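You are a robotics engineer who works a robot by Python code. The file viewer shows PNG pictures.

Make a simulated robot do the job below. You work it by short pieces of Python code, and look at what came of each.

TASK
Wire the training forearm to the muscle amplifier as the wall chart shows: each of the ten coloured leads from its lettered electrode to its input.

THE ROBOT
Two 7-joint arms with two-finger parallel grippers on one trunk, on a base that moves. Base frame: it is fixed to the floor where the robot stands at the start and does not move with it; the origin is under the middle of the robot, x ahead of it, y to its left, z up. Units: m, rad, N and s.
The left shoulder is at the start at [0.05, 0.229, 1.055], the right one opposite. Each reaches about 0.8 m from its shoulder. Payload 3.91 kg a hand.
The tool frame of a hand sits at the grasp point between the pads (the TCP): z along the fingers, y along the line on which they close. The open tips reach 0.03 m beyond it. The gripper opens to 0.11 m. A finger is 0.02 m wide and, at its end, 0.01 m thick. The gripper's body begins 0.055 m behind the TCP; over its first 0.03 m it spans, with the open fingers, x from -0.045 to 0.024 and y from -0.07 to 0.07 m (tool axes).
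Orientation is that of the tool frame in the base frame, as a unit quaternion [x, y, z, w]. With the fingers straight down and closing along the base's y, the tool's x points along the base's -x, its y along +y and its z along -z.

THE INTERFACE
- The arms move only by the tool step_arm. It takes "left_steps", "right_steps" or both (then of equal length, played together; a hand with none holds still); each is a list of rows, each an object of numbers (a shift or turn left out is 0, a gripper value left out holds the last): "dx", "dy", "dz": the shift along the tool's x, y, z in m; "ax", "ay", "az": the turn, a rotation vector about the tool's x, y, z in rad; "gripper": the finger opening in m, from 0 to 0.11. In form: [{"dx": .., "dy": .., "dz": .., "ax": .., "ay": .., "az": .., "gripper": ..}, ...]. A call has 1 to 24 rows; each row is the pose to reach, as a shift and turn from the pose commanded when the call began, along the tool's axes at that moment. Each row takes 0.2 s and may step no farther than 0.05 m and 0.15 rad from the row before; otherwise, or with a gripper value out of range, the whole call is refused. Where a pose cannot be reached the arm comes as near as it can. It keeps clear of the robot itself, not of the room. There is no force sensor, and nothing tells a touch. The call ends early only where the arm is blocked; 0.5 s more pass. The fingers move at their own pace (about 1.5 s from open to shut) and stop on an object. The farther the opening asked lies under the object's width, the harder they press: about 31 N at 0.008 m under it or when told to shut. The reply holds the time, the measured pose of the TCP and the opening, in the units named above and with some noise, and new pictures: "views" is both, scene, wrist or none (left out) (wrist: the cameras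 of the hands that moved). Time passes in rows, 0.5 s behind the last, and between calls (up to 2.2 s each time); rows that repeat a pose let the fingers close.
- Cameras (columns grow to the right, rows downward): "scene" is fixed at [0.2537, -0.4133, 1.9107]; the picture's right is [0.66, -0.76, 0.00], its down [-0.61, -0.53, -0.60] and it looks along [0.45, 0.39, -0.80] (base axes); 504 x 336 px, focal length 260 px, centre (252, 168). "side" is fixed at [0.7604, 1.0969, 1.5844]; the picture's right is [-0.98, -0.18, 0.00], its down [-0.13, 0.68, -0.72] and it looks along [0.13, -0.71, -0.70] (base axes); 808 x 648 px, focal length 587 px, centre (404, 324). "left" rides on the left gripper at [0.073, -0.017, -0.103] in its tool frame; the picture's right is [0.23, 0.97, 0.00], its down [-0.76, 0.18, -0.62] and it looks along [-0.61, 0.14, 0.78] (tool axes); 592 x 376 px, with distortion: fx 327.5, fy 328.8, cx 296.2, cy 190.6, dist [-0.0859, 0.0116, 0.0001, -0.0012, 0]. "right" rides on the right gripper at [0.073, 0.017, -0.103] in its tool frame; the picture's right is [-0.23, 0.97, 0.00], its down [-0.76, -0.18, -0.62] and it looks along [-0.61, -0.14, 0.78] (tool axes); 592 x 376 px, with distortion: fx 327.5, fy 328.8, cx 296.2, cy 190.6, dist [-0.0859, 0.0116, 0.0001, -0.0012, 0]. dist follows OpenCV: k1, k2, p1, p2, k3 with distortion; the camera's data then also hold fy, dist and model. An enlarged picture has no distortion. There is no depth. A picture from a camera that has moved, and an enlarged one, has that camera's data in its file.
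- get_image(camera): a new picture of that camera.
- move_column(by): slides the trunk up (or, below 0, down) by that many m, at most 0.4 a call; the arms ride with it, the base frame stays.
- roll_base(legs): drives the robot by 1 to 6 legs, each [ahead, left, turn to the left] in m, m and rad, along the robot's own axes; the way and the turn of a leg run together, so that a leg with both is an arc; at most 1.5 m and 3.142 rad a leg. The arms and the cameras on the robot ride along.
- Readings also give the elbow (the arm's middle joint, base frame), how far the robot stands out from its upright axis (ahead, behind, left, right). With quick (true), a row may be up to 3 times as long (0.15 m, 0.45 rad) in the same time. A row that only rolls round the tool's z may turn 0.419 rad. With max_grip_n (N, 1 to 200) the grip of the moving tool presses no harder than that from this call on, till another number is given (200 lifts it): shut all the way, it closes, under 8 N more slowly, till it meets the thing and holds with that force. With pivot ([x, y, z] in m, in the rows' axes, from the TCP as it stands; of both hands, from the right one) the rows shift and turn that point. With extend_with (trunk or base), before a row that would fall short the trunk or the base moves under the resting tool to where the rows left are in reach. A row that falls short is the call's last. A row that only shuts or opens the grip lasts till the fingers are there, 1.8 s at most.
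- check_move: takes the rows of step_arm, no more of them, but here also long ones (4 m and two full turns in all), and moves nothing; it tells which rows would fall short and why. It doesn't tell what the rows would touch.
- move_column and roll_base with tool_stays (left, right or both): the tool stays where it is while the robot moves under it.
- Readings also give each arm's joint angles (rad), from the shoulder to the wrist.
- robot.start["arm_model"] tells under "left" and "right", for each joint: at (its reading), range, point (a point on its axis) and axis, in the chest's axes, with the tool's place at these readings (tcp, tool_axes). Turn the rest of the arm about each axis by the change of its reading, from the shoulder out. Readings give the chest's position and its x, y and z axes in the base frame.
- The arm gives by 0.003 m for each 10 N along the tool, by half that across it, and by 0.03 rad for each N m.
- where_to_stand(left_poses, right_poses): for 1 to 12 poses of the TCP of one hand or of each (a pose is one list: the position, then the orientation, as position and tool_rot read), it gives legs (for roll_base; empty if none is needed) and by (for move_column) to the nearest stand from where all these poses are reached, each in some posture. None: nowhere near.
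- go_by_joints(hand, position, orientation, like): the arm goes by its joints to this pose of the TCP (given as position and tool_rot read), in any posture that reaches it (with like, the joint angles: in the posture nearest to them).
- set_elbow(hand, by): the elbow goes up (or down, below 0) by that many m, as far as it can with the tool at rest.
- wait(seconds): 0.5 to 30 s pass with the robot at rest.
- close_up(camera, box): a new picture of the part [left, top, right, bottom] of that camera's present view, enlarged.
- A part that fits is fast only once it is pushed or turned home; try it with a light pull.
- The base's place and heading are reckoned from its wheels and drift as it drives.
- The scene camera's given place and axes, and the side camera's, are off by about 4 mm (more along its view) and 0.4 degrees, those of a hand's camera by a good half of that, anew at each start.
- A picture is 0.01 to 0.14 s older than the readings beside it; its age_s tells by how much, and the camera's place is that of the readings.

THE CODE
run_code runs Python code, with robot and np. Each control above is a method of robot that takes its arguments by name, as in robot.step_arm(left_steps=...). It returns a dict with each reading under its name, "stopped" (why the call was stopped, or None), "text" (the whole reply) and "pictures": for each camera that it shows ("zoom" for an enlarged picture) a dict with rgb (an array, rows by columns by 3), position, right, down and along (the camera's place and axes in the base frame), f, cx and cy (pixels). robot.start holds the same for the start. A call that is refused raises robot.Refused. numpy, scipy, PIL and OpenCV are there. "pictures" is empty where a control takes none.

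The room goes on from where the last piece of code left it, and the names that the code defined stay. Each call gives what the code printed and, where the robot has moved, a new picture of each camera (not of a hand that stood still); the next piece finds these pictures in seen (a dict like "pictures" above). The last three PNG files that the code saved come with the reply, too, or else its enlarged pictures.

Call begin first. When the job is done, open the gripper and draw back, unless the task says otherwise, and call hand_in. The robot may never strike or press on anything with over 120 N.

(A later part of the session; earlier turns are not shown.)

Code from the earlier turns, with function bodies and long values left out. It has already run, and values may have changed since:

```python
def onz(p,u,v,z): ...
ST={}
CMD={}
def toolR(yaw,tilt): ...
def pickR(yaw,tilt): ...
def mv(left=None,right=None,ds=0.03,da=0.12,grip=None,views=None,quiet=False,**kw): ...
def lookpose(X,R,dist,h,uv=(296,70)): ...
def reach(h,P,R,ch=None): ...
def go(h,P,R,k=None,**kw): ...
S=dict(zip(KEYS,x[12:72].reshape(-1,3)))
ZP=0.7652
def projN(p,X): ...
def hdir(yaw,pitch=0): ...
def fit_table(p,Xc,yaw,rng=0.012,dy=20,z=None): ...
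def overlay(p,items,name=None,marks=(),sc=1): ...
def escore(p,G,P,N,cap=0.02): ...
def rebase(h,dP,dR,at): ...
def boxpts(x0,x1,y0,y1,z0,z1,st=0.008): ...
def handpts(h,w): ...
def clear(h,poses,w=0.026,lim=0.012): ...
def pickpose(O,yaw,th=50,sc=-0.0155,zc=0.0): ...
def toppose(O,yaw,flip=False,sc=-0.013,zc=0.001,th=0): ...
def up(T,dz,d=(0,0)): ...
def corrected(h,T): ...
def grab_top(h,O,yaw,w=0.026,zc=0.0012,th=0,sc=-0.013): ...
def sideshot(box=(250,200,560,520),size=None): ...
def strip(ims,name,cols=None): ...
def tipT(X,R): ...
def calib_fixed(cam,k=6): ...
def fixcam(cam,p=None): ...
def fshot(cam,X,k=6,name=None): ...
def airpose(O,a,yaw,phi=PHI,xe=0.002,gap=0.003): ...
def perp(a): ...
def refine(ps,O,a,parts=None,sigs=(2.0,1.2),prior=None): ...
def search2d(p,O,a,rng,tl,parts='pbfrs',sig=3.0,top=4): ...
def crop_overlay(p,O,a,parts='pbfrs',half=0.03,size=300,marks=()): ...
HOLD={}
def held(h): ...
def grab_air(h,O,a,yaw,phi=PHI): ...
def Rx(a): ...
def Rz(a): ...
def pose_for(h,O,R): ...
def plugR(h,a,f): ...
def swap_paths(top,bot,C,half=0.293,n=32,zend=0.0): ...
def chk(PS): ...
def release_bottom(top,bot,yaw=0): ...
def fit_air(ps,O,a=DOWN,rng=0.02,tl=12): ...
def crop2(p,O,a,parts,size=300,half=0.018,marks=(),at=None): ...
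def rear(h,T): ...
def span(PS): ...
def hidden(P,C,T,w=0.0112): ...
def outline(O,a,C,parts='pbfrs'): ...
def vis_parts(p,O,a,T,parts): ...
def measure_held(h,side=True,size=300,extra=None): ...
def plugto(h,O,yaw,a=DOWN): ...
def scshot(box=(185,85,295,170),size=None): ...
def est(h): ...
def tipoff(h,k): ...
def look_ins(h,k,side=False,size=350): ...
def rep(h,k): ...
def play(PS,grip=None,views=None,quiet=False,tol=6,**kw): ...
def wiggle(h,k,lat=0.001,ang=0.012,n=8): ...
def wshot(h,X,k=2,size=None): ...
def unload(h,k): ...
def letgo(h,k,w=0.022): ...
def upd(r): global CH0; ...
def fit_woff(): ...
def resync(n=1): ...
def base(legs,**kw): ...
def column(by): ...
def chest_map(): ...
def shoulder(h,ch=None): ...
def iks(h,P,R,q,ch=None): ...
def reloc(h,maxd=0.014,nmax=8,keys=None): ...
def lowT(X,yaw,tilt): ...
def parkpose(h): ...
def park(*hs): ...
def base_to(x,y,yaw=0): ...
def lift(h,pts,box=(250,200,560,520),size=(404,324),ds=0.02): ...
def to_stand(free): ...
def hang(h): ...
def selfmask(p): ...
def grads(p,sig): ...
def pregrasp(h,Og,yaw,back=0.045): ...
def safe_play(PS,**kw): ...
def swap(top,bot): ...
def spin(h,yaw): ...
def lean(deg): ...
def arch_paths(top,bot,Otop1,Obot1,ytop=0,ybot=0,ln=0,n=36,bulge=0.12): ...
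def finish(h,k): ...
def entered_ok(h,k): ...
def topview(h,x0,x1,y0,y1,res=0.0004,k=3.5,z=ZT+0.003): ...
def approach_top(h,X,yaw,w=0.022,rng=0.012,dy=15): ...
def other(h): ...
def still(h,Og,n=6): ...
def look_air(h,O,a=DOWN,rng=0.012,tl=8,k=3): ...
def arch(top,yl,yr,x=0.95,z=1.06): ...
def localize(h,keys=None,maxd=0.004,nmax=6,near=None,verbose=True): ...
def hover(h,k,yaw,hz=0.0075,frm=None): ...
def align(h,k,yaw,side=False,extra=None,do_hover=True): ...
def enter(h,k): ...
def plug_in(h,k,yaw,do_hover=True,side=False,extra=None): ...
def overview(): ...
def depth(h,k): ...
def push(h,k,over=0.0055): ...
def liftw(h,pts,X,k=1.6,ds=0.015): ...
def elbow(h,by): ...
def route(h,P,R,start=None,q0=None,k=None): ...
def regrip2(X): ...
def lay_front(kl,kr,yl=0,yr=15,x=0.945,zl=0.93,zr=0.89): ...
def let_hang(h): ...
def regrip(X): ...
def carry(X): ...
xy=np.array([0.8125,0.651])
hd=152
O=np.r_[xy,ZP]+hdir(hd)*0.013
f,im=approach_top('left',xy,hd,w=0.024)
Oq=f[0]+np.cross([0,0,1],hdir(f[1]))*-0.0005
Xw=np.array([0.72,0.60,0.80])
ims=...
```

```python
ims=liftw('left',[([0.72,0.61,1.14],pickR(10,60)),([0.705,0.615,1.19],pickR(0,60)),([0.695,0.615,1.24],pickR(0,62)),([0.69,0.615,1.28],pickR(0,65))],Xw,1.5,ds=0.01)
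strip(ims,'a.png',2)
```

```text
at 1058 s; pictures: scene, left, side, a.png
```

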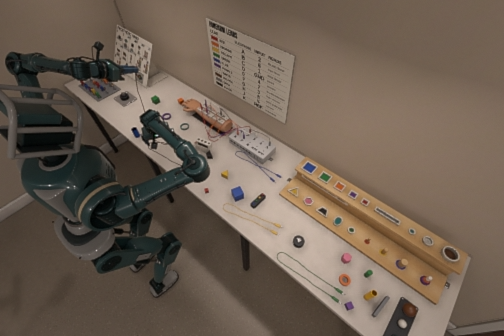

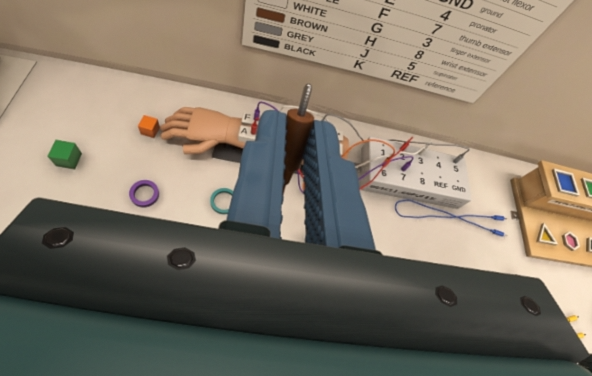

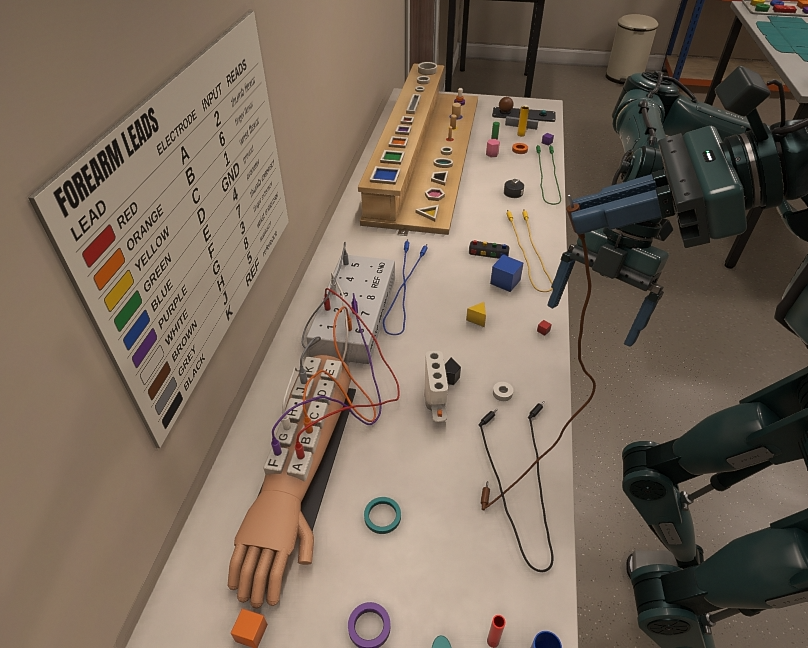

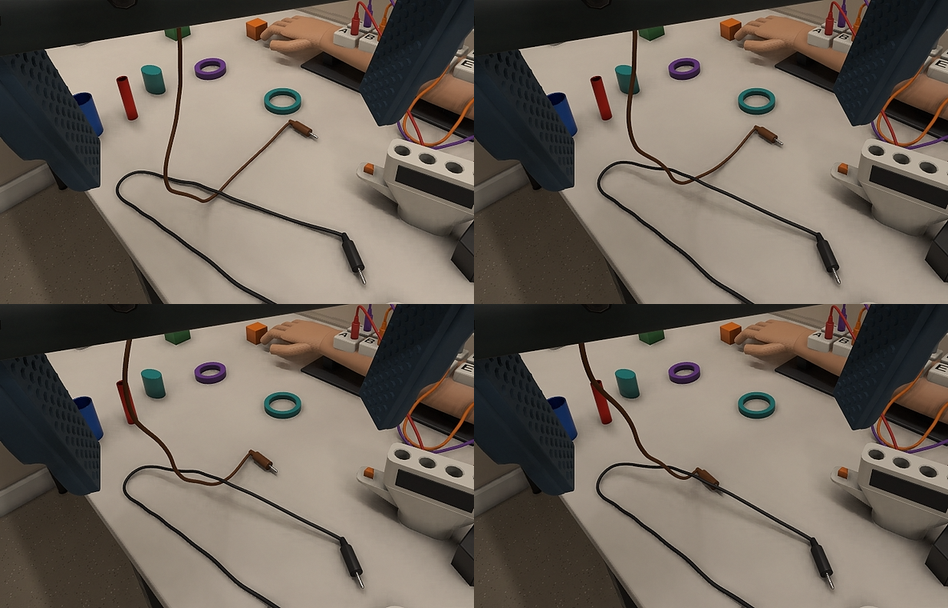

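```python
Xw=np.array([0.71,0.61,0.80])
ims=liftw('left',[([0.69,0.615,1.305],pickR(0,67)),([0.69,0.615,1.33],pickR(0,70)),([0.69,0.615,1.355],pickR(0,72)),([0.69,0.615,1.38],pickR(0,75))],Xw,2.5,ds=0.008)
strip(ims,'a.png',2)
```

```text
at 1067 s; pictures: scene, left, side, a.png
```

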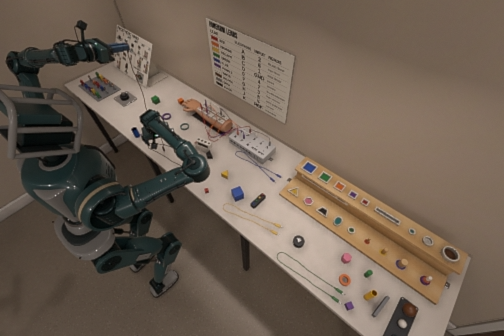

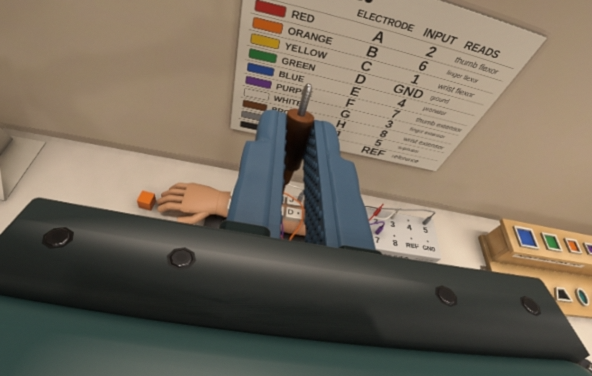

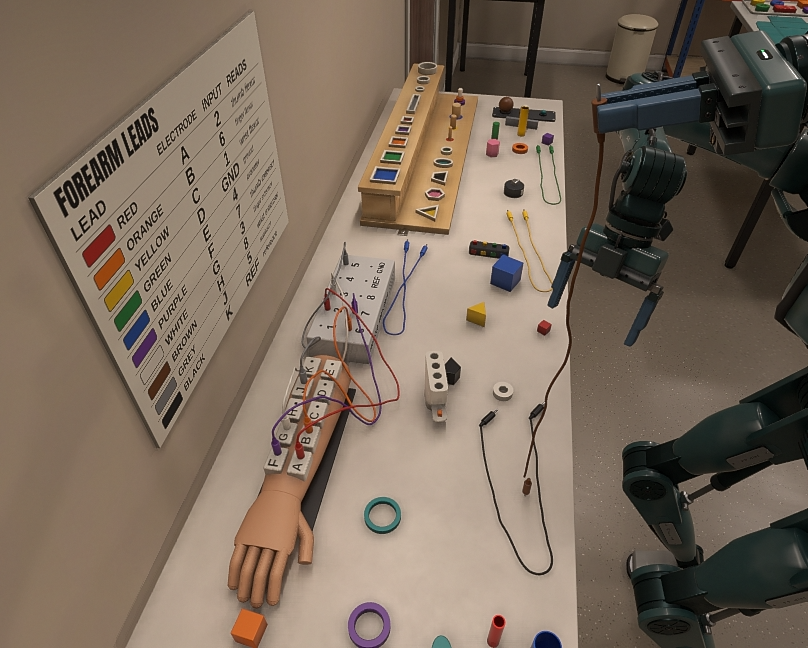

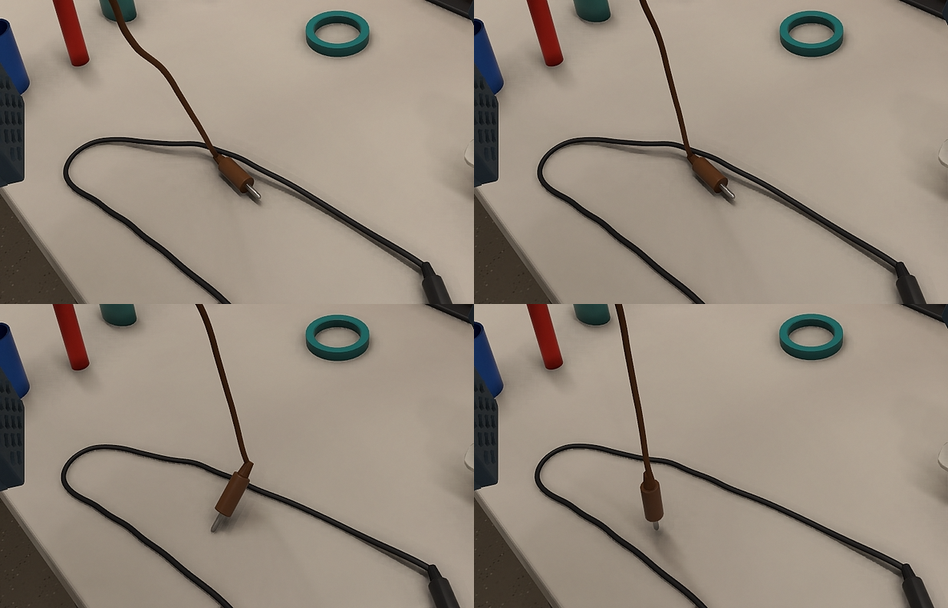

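```python
park('right')
lift('left',[([0.71,0.60,1.45],pickR(0,90))])
carry('left');ims=regrip('left');print(ST['left_width'],ST['right_width'])
```

```text
base [0.4105, 0.3971, -0.021] [0.4079, 0.3984, 1.135]
right reloc ['REF', '8', 'GND', '4', 'K'] [-0.2  2.   1.1  2.3 -0.4  6.1] res 1.5
right reloc ['REF', '8', 'GND', '4', 'K'] [-0.  -0.3  0.8  2.9 -0.3  0.4] res 0.7
air [0.89   0.4281 0.9376] [-0.147 -0.052 -0.988] score 0.7 0.87
air [0.8902 0.4291 0.934 ] [-0.171 -0.054 -0.984] score 0.68 0.87
air [0.8867 0.4207 0.9382] [ 0.005  0.001 -1.   ] score 0.85 0.93
air [0.8867 0.4206 0.9382] [ 0.005  0.    -1.   ] score 0.85 0.93
clear {}
before closing [ 6.4  0.2 36.5] [ 0.638 -0.003  0.77 ]
width 0.0107
right held [ 5.9  0.  36.1] [0.635 0.001 0.773] tip moved [0.1 0.1 0.6] score 0.83 [34, 46]
left elbow [0.7545, 0.6786, 1.0375] [ 1.27  0.25 -2.01  2.13 -0.41 -2.    1.85] [-0.4  0.5  0.7]
air [0.8871 0.4159 0.9368] [ 0.05  -0.046 -0.998] score 0.85 0.93
air [0.8871 0.4159 0.9368] [ 0.05  -0.047 -0.998] score 0.85 0.93
clear {}
before closing [ 8.2 -0.3 36.2] [ 0.645 -0.002  0.765]
width 0.0102
left held [ 8.4  0.  36.3] [ 0.637 -0.001  0.771] tip moved [ 0.  -0.  -0.2] score 0.68 [34]
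0.0102 0.0107
at 1147 s; pictures: scene, right, left, side, a.png
```

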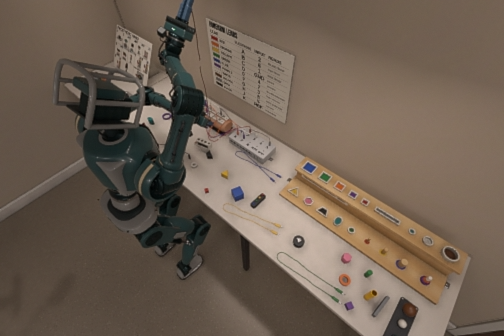

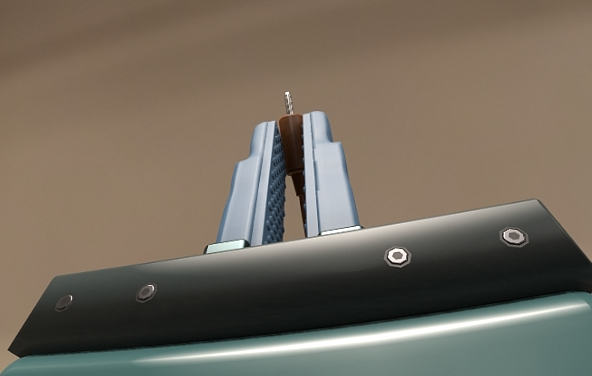

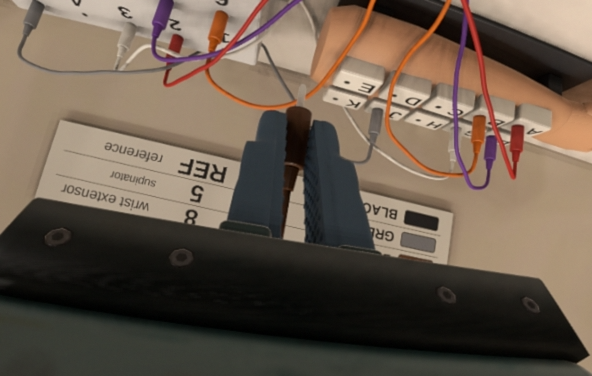

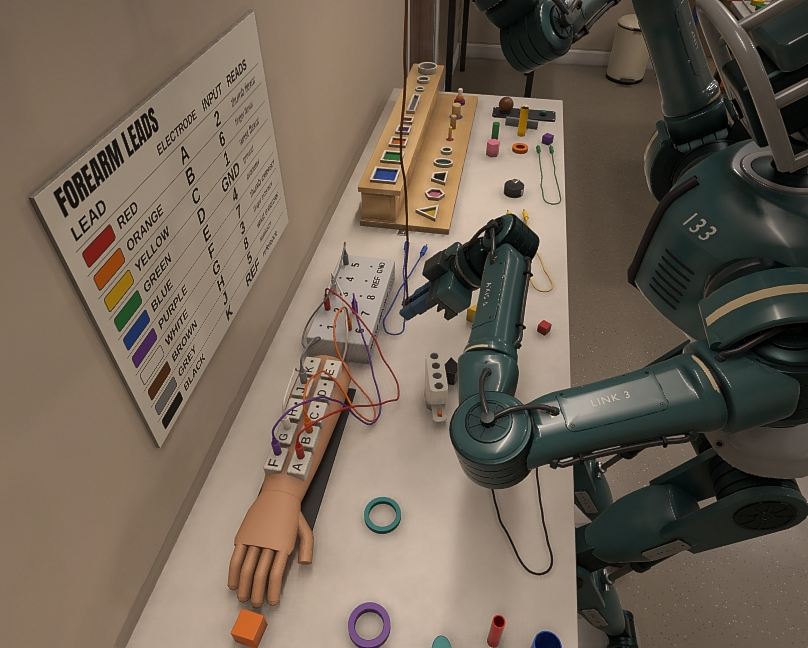

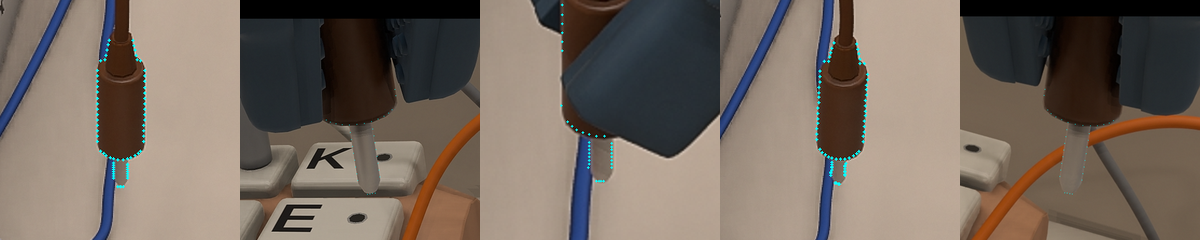

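```python
print({k:S[k].round(4).tolist() for k in S})
ims=arch('right',S['H'][1],S['8'][1]-0.01)
strip([sideshot((230,220,470,520),(480,600)),wshot('left',S['H'],1.6,(760,483))],'a.png')
```

```text
{'1': [1.0644, 0.3452, 0.8149], '2': [1.0644, 0.2972, 0.8149], '3': [1.0643, 0.2492, 0.8149], '4': [1.0643, 0.2012, 0.8149], '5': [1.0642, 0.1532, 0.8149], '6': [1.0094, 0.3453, 0.8149], '7': [1.0094, 0.2973, 0.8149], '8': [1.0093, 0.2493, 0.8149], 'REF': [1.0093, 0.2013, 0.8148], 'GND': [1.0093, 0.1533, 0.8148], 'A': [1.0063, 0.6437, 0.8392], 'B': [1.0063, 0.5988, 0.8423], 'C': [1.0063, 0.5539, 0.8451], 'D': [1.0062, 0.509, 0.8472], 'E': [1.0062, 0.4641, 0.8479], 'F': [1.0423, 0.6437, 0.8393], 'G': [1.0422, 0.5988, 0.8424], 'H': [1.0422, 0.5539, 0.8452], 'J': [1.0421, 0.509, 0.8473], 'K': [1.0421, 0.4641, 0.848]}
left held [ 8.6 -0.  36. ] [0.645 0.006 0.764] tip moved [-0.5 -0.2  0.2] score 0.72 [34, 33]
at 1159 s; pictures: scene, right, left, side, a.png
```

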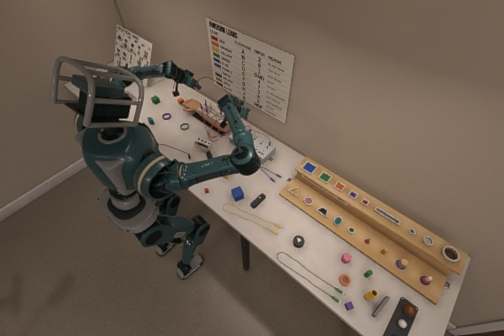

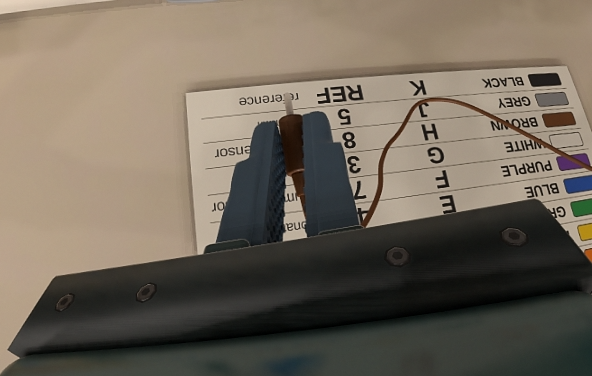

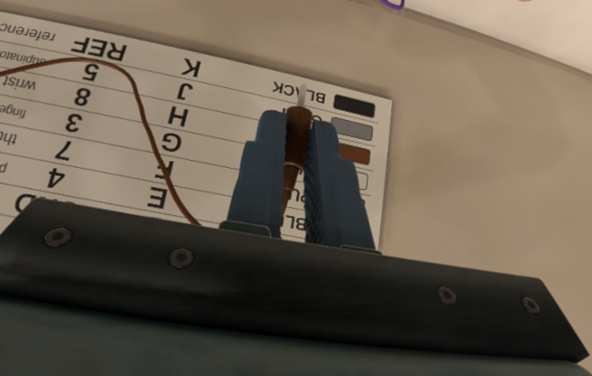

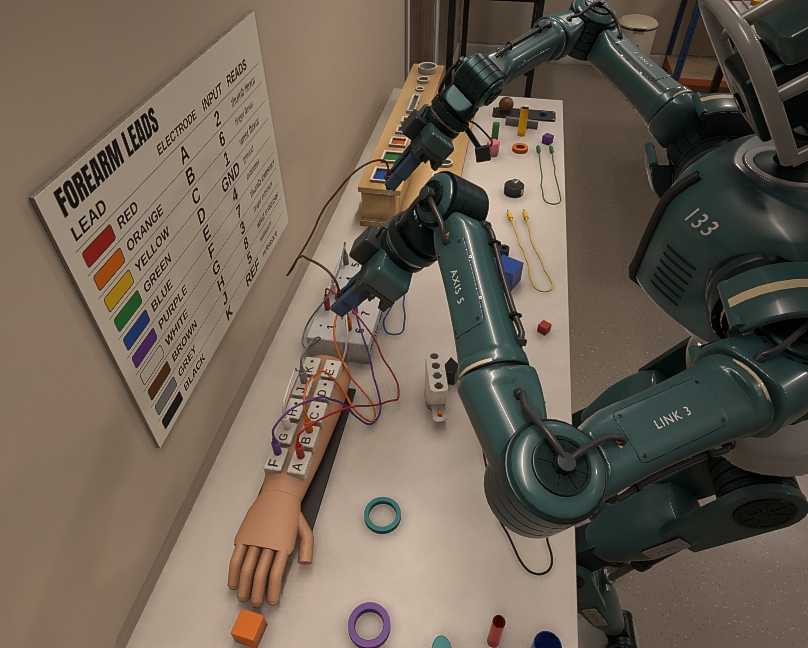

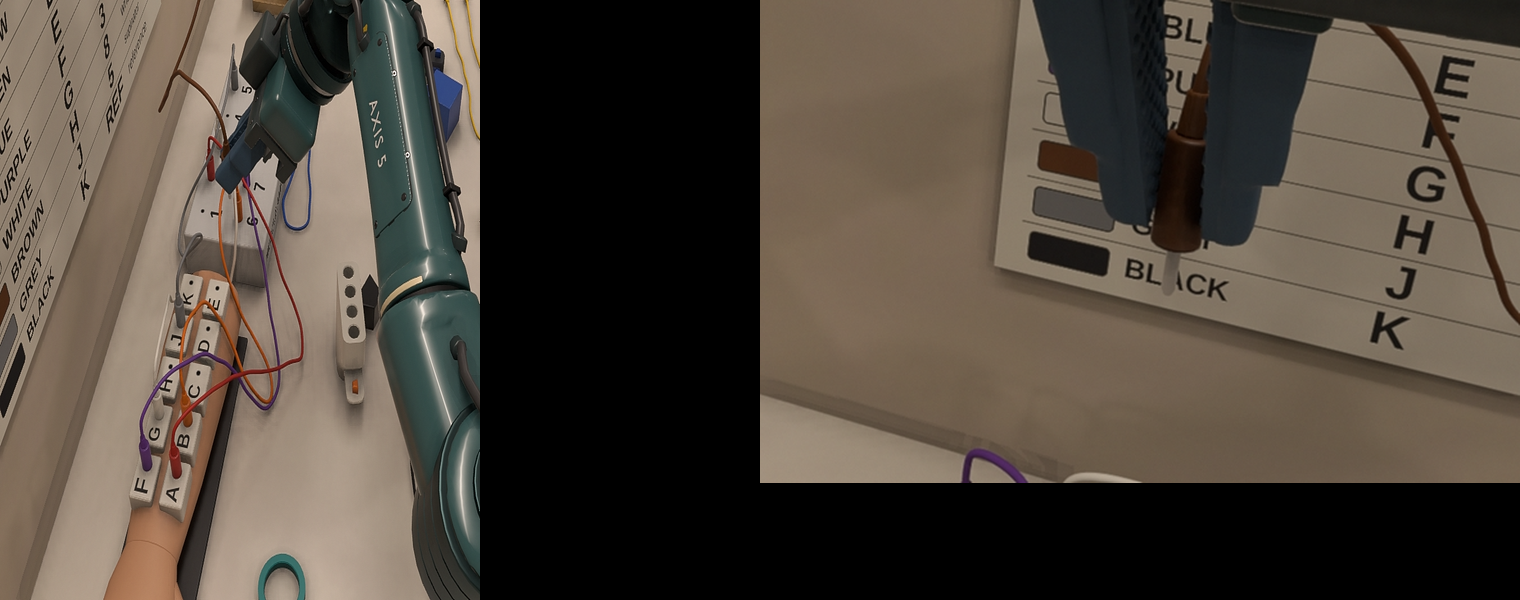

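```python
mv(left=plugto('left',[1.02,S['H'][1],1.0],0),right=plugto('right',[1.0,S['8'][1]-0.01,0.99],15),ds=0.02,quiet=True)
mv(left=plugto('left',[1.035,S['H'][1],0.945],0),right=plugto('right',[1.0,S['8'][1]-0.01,0.93],15),ds=0.015,quiet=True)
strip([sideshot((230,240,470,500),(480,520)),wshot('left',S['H']+[0,0,0.03],1.5,(820,520))],'a.png')
```

```text
at 1162 s; pictures: scene, right, left, side, a.png
```

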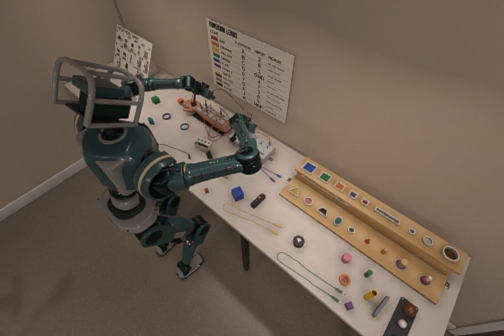

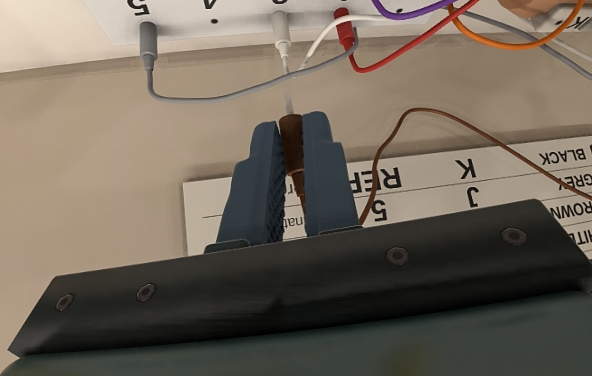

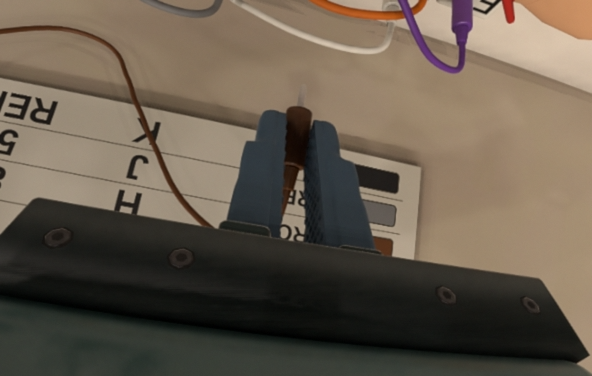

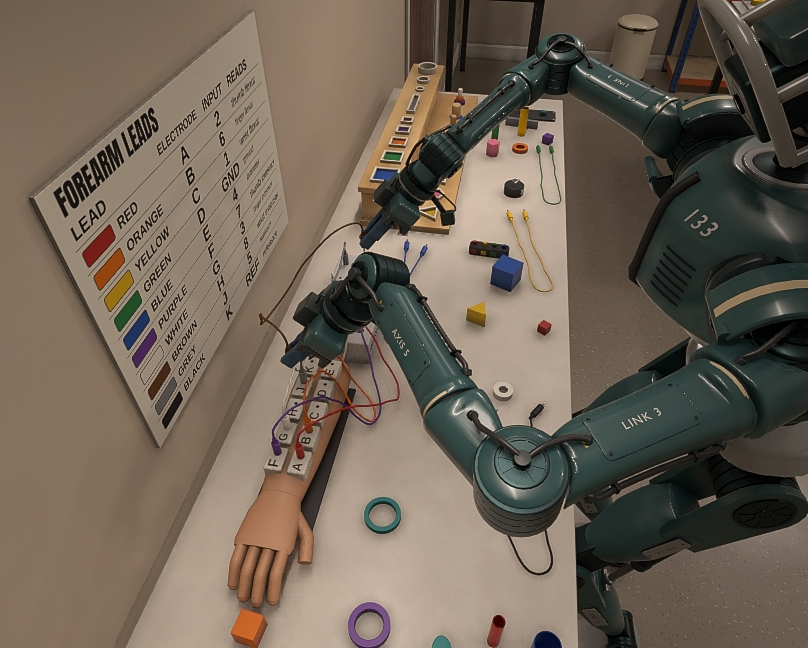

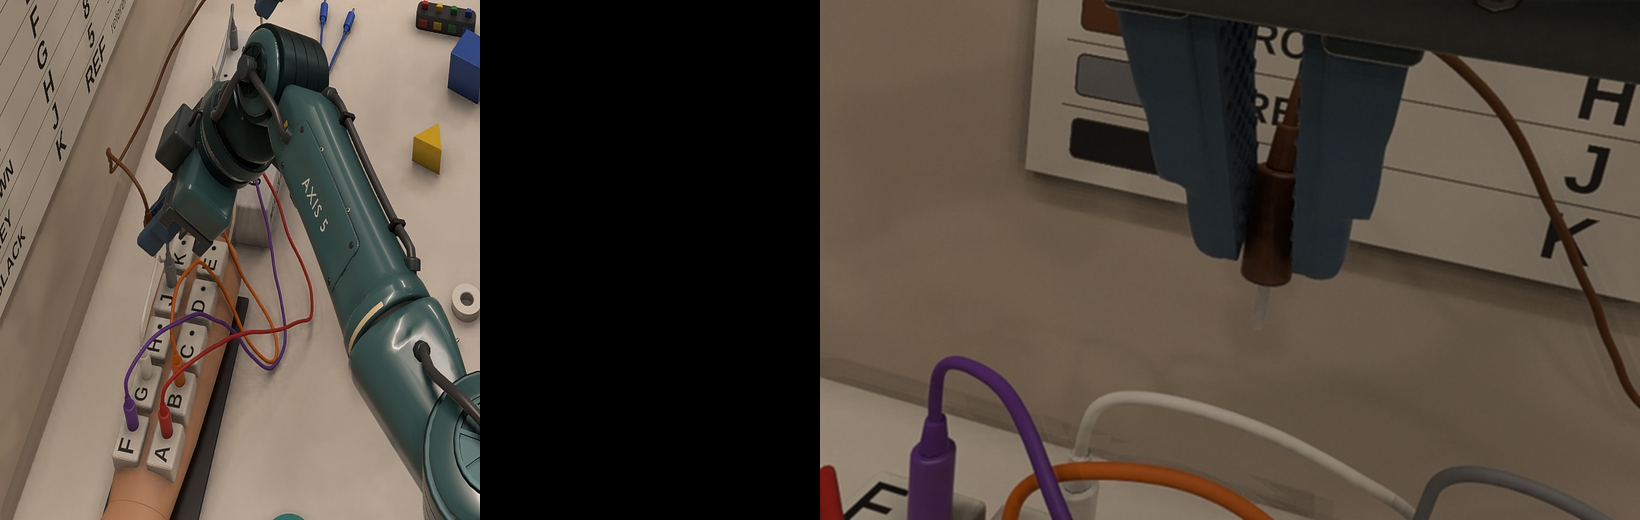

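```python
mv(left=plugto('left',[1.030,S['H'][1],0.895],0),right=plugto('right',[1.0,S['8'][1]-0.01,0.90],15),ds=0.008,quiet=True)
ims=[wshot('left',S['H']+[0,0,0.03],1.8,(700,445))]
mv(left=plugto('left',[1.036,S['H'][1],0.875],0),ds=0.005,quiet=True)
ims.append(wshot('left',S['H']+[0,0,0.02],1.8,(700,445)));strip(ims,'a.png')
```

```text
at 1165 s; pictures: scene, right, left, side, a.png
```

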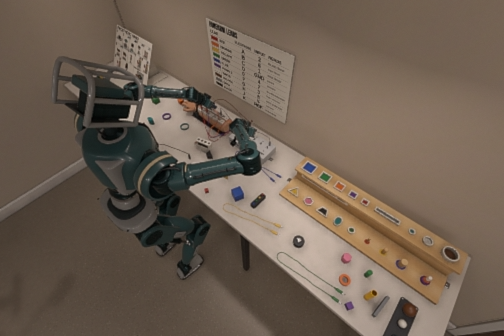

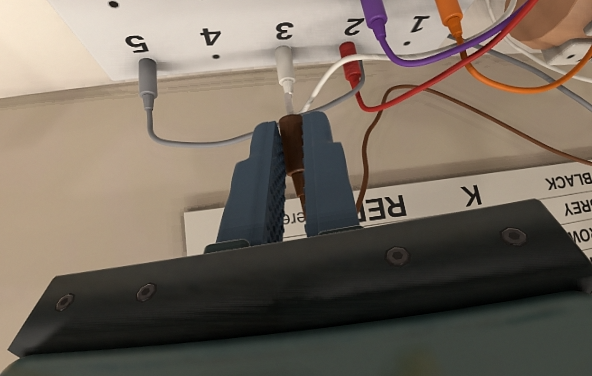

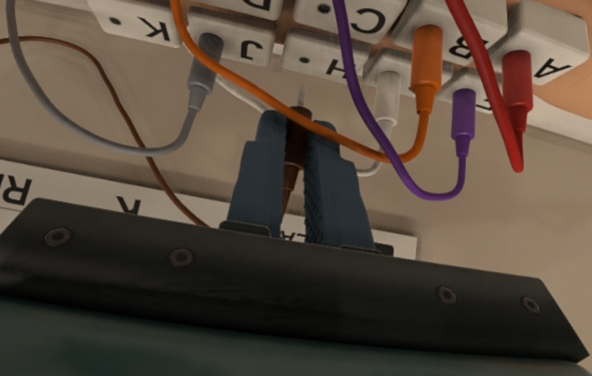

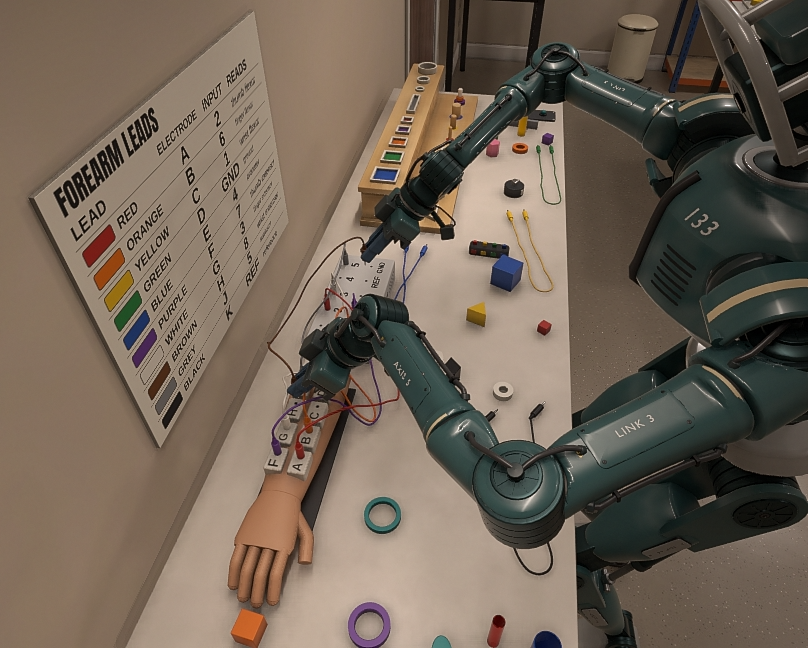

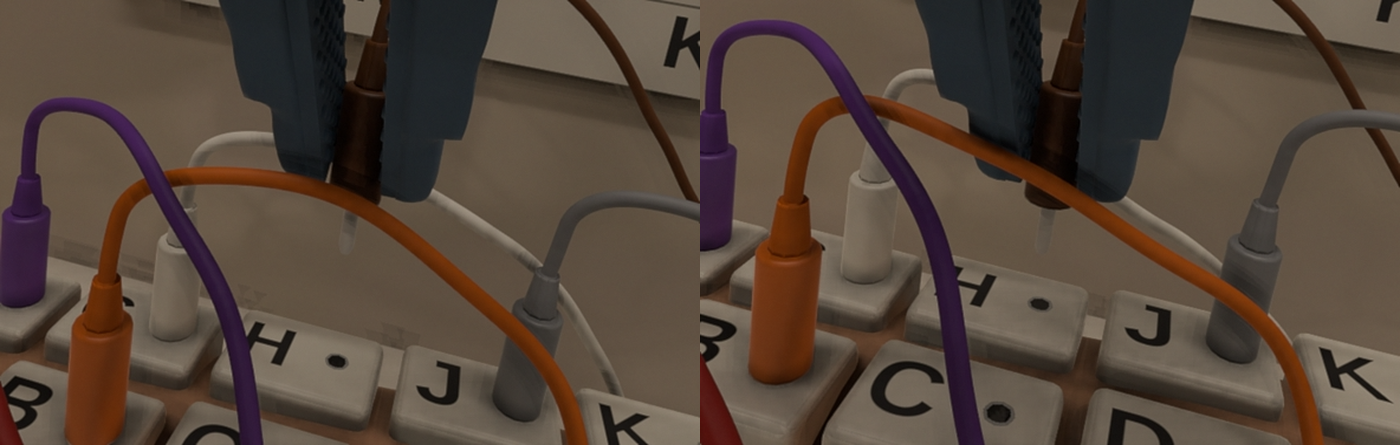

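```python
ims=align('left','H',0,do_hover=False)
ims+=enter('left','H');print(entered_ok('left','H'));strip(ims,'a.png')
wshot('left',S['H']+[0,0,0.015],2.5,(700,445)).save('c.png')
```

```text
left loc ['H', 'K'] [-0.2  1.2 -0.4  1.   0.1 -0.3] res 0.2
left held [ 8.7  0.2 36. ] [0.633 0.001 0.774] tip moved [ 0.2  0.1 -0.1] score 0.56 [34]
off [[0.5, 1.2, 7.4], [0.5, 0.0, 5.3]] [0.1 0.  2.3]
entered [-0.11 -0.22 -2.09]
True
at 1168 s; pictures: scene, left, side, a.png, c.png
```

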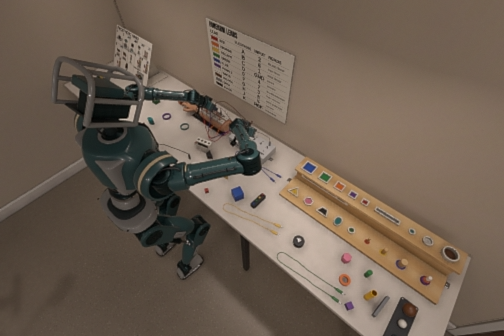

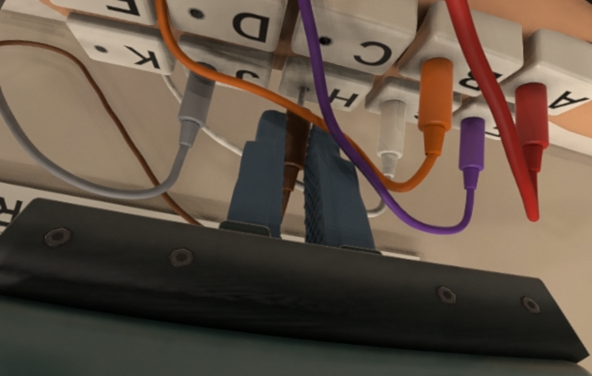

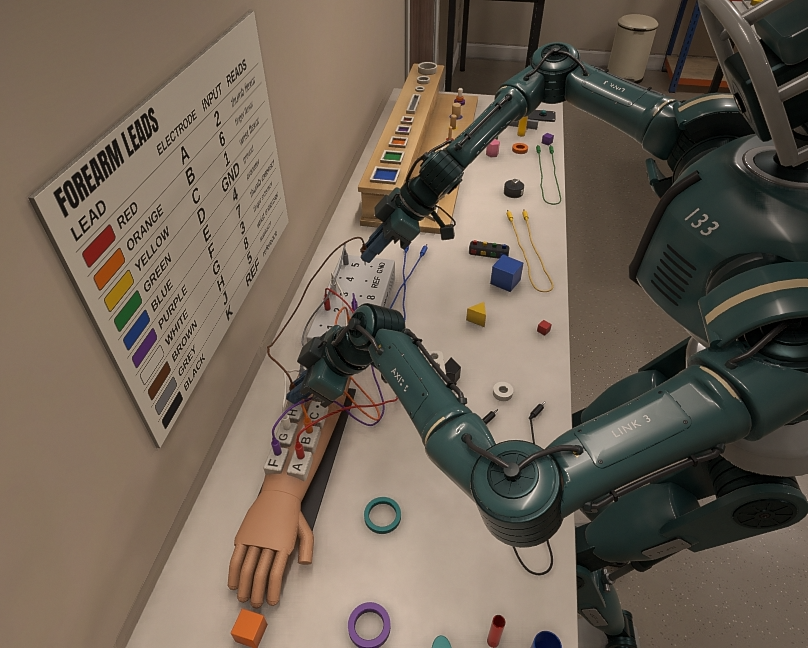

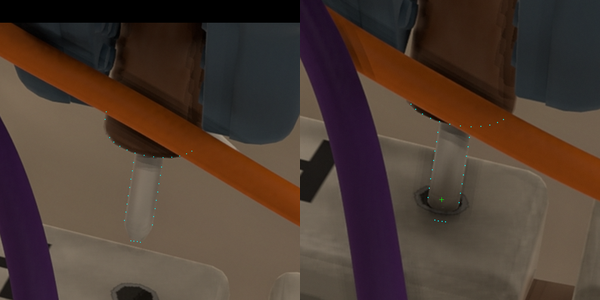

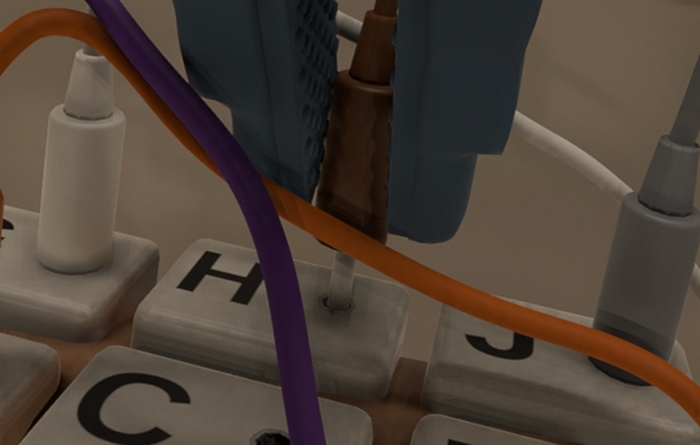

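```python
ims=finish('left','H');ims.append(wshot('left',S['H']+[0,0,0.015],3,(472,300)));strip(ims,'a.png')
```

```text
push 0.0055 [  0.55   0.06 -14.62] -14.35 4
light pull [  0.47   0.08 -14.53]
at 1178 s; pictures: scene, left, side, a.png
```

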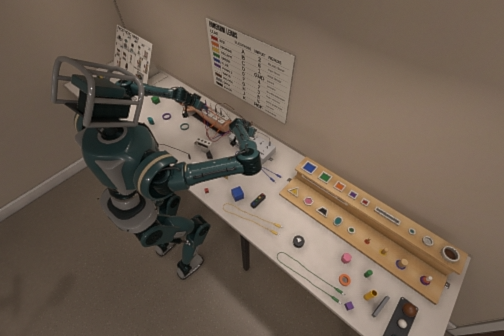

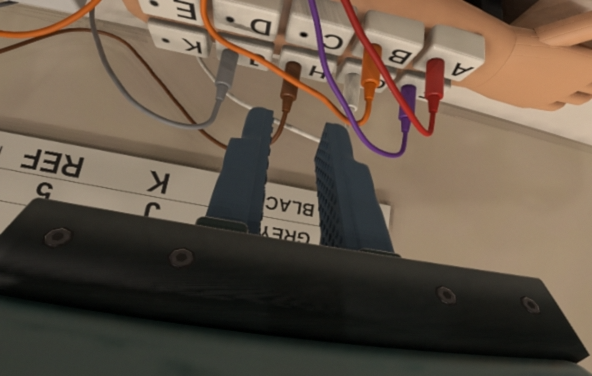

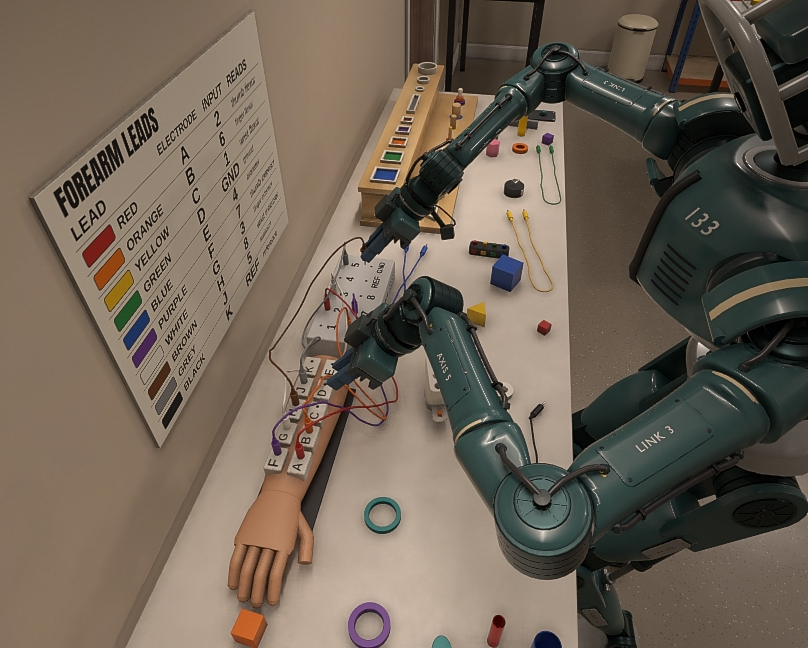

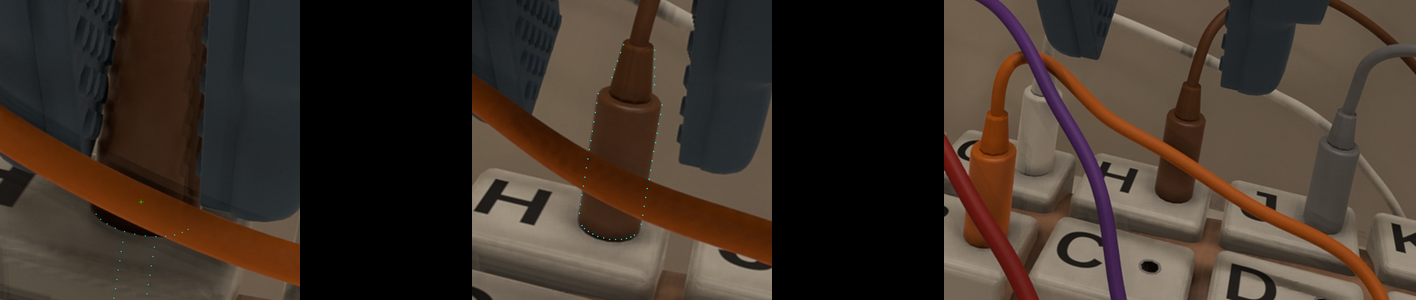

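```python
park('left')
ims=align('right','8',15)
ims+=enter('right','8');print(entered_ok('right','8'));strip(ims,'a.png')
```

```text
right loc ['8', 'REF', '4', 'GND', '1'] [ 0.1  0.6 -0.7 -0.2 -1.4 -0.1] res 1.0
right held [ 5.6  0.1 36. ] [ 0.625 -0.007  0.78 ] tip moved [0.3 0.1 0.3] score 0.82 [34]
off [[-0.4, 0.9, 6.5], [0.7, -0.2, 5.1]] [-0.3  0.2  2.6]
entered [ 0.2  -0.03 -2.93]
True
at 1186 s; pictures: scene, right, left, side, a.png
```

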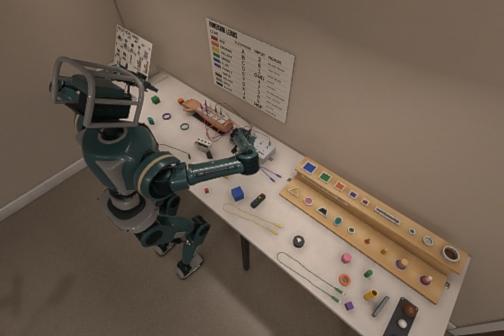

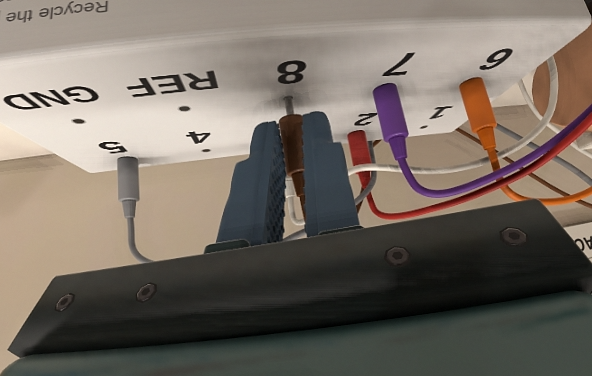

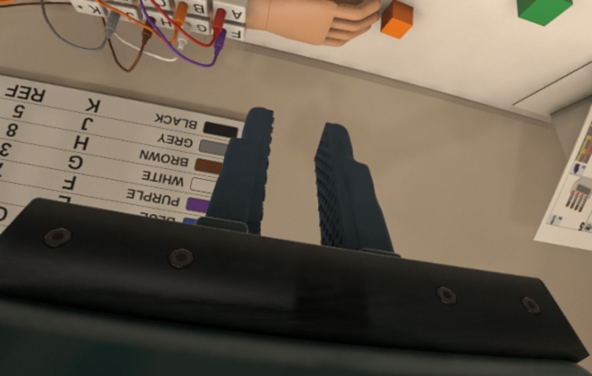

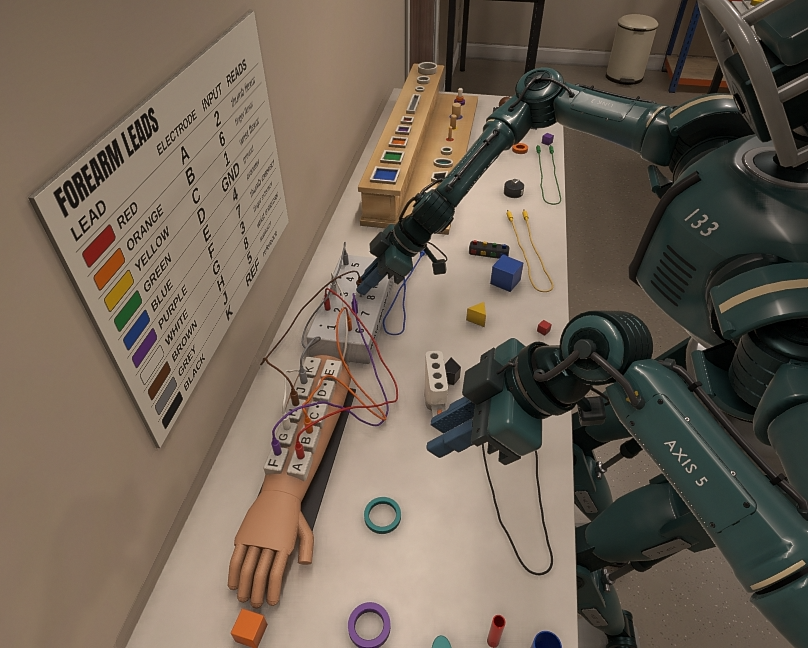

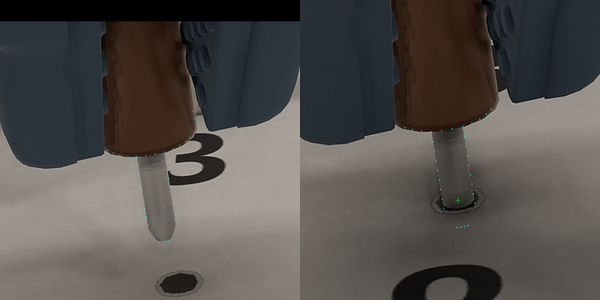

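```python
ims=finish('right','8');strip(ims,'a.png');overview()
```

```text
push 0.0055 [  0.21  -0.02 -14.29] -14.19 4
light pull [  0.21  -0.08 -14.31]
at 1202 s; pictures: scene, right, side, a.png, b.png
```

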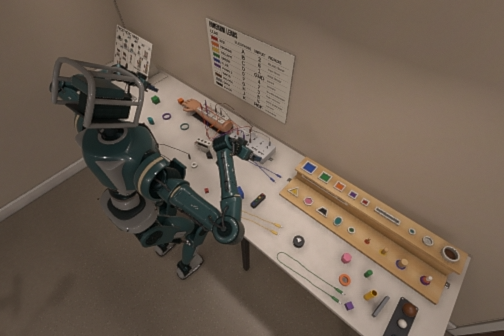

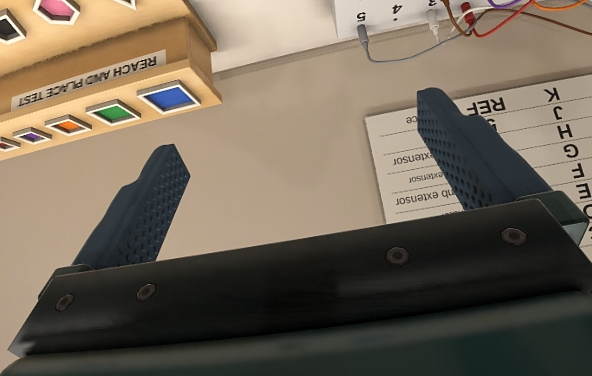

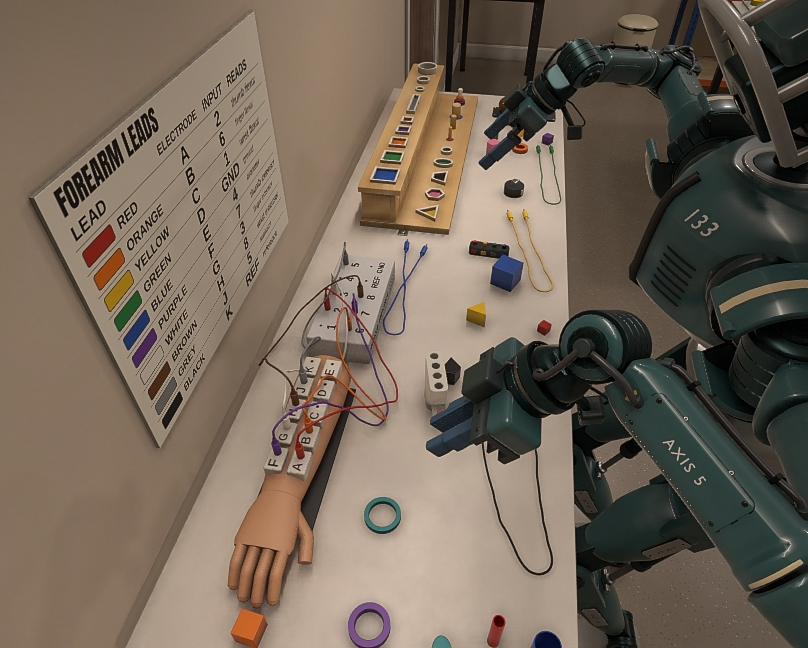

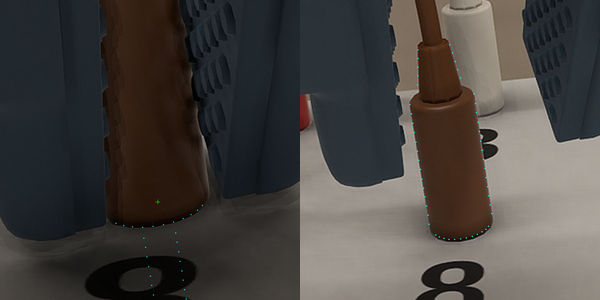

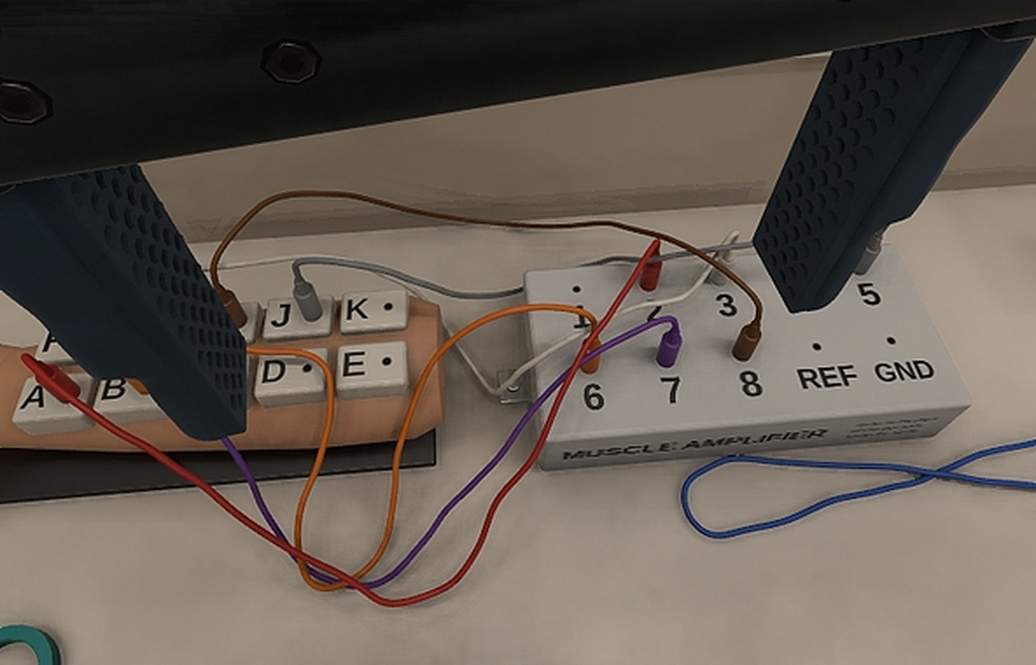

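```python
base_to(0.15,0.58)
c=fixcam('side');a=onz(c,531,415,ZP);b=onz(c,543,402,ZP);print(a,b);hd=np.degrees(np.arctan2(*(b-a)[[1,0]]));xy=onz(c,536,409.5,ZP)[:2];print(xy,hd)
print(reach('right',*toppose(np.r_[xy,ZP],hd,True)))
f,im=approach_top('right',xy,hd,w=0.024);im.save('a.png')
```

```text
base [0.1565, 0.5835, -0.024] [0.1588, 0.5833, 1.1415]
[0.6603 0.4487 0.7652] [0.6401 0.4161 0.7652]
[0.652 0.435] -121.76919057860843
0.49963392937257806
plug [0.6427 0.426  0.7652] -121.8 0.79 {}
at 1210 s; pictures: scene, right, left, side, a.png
```

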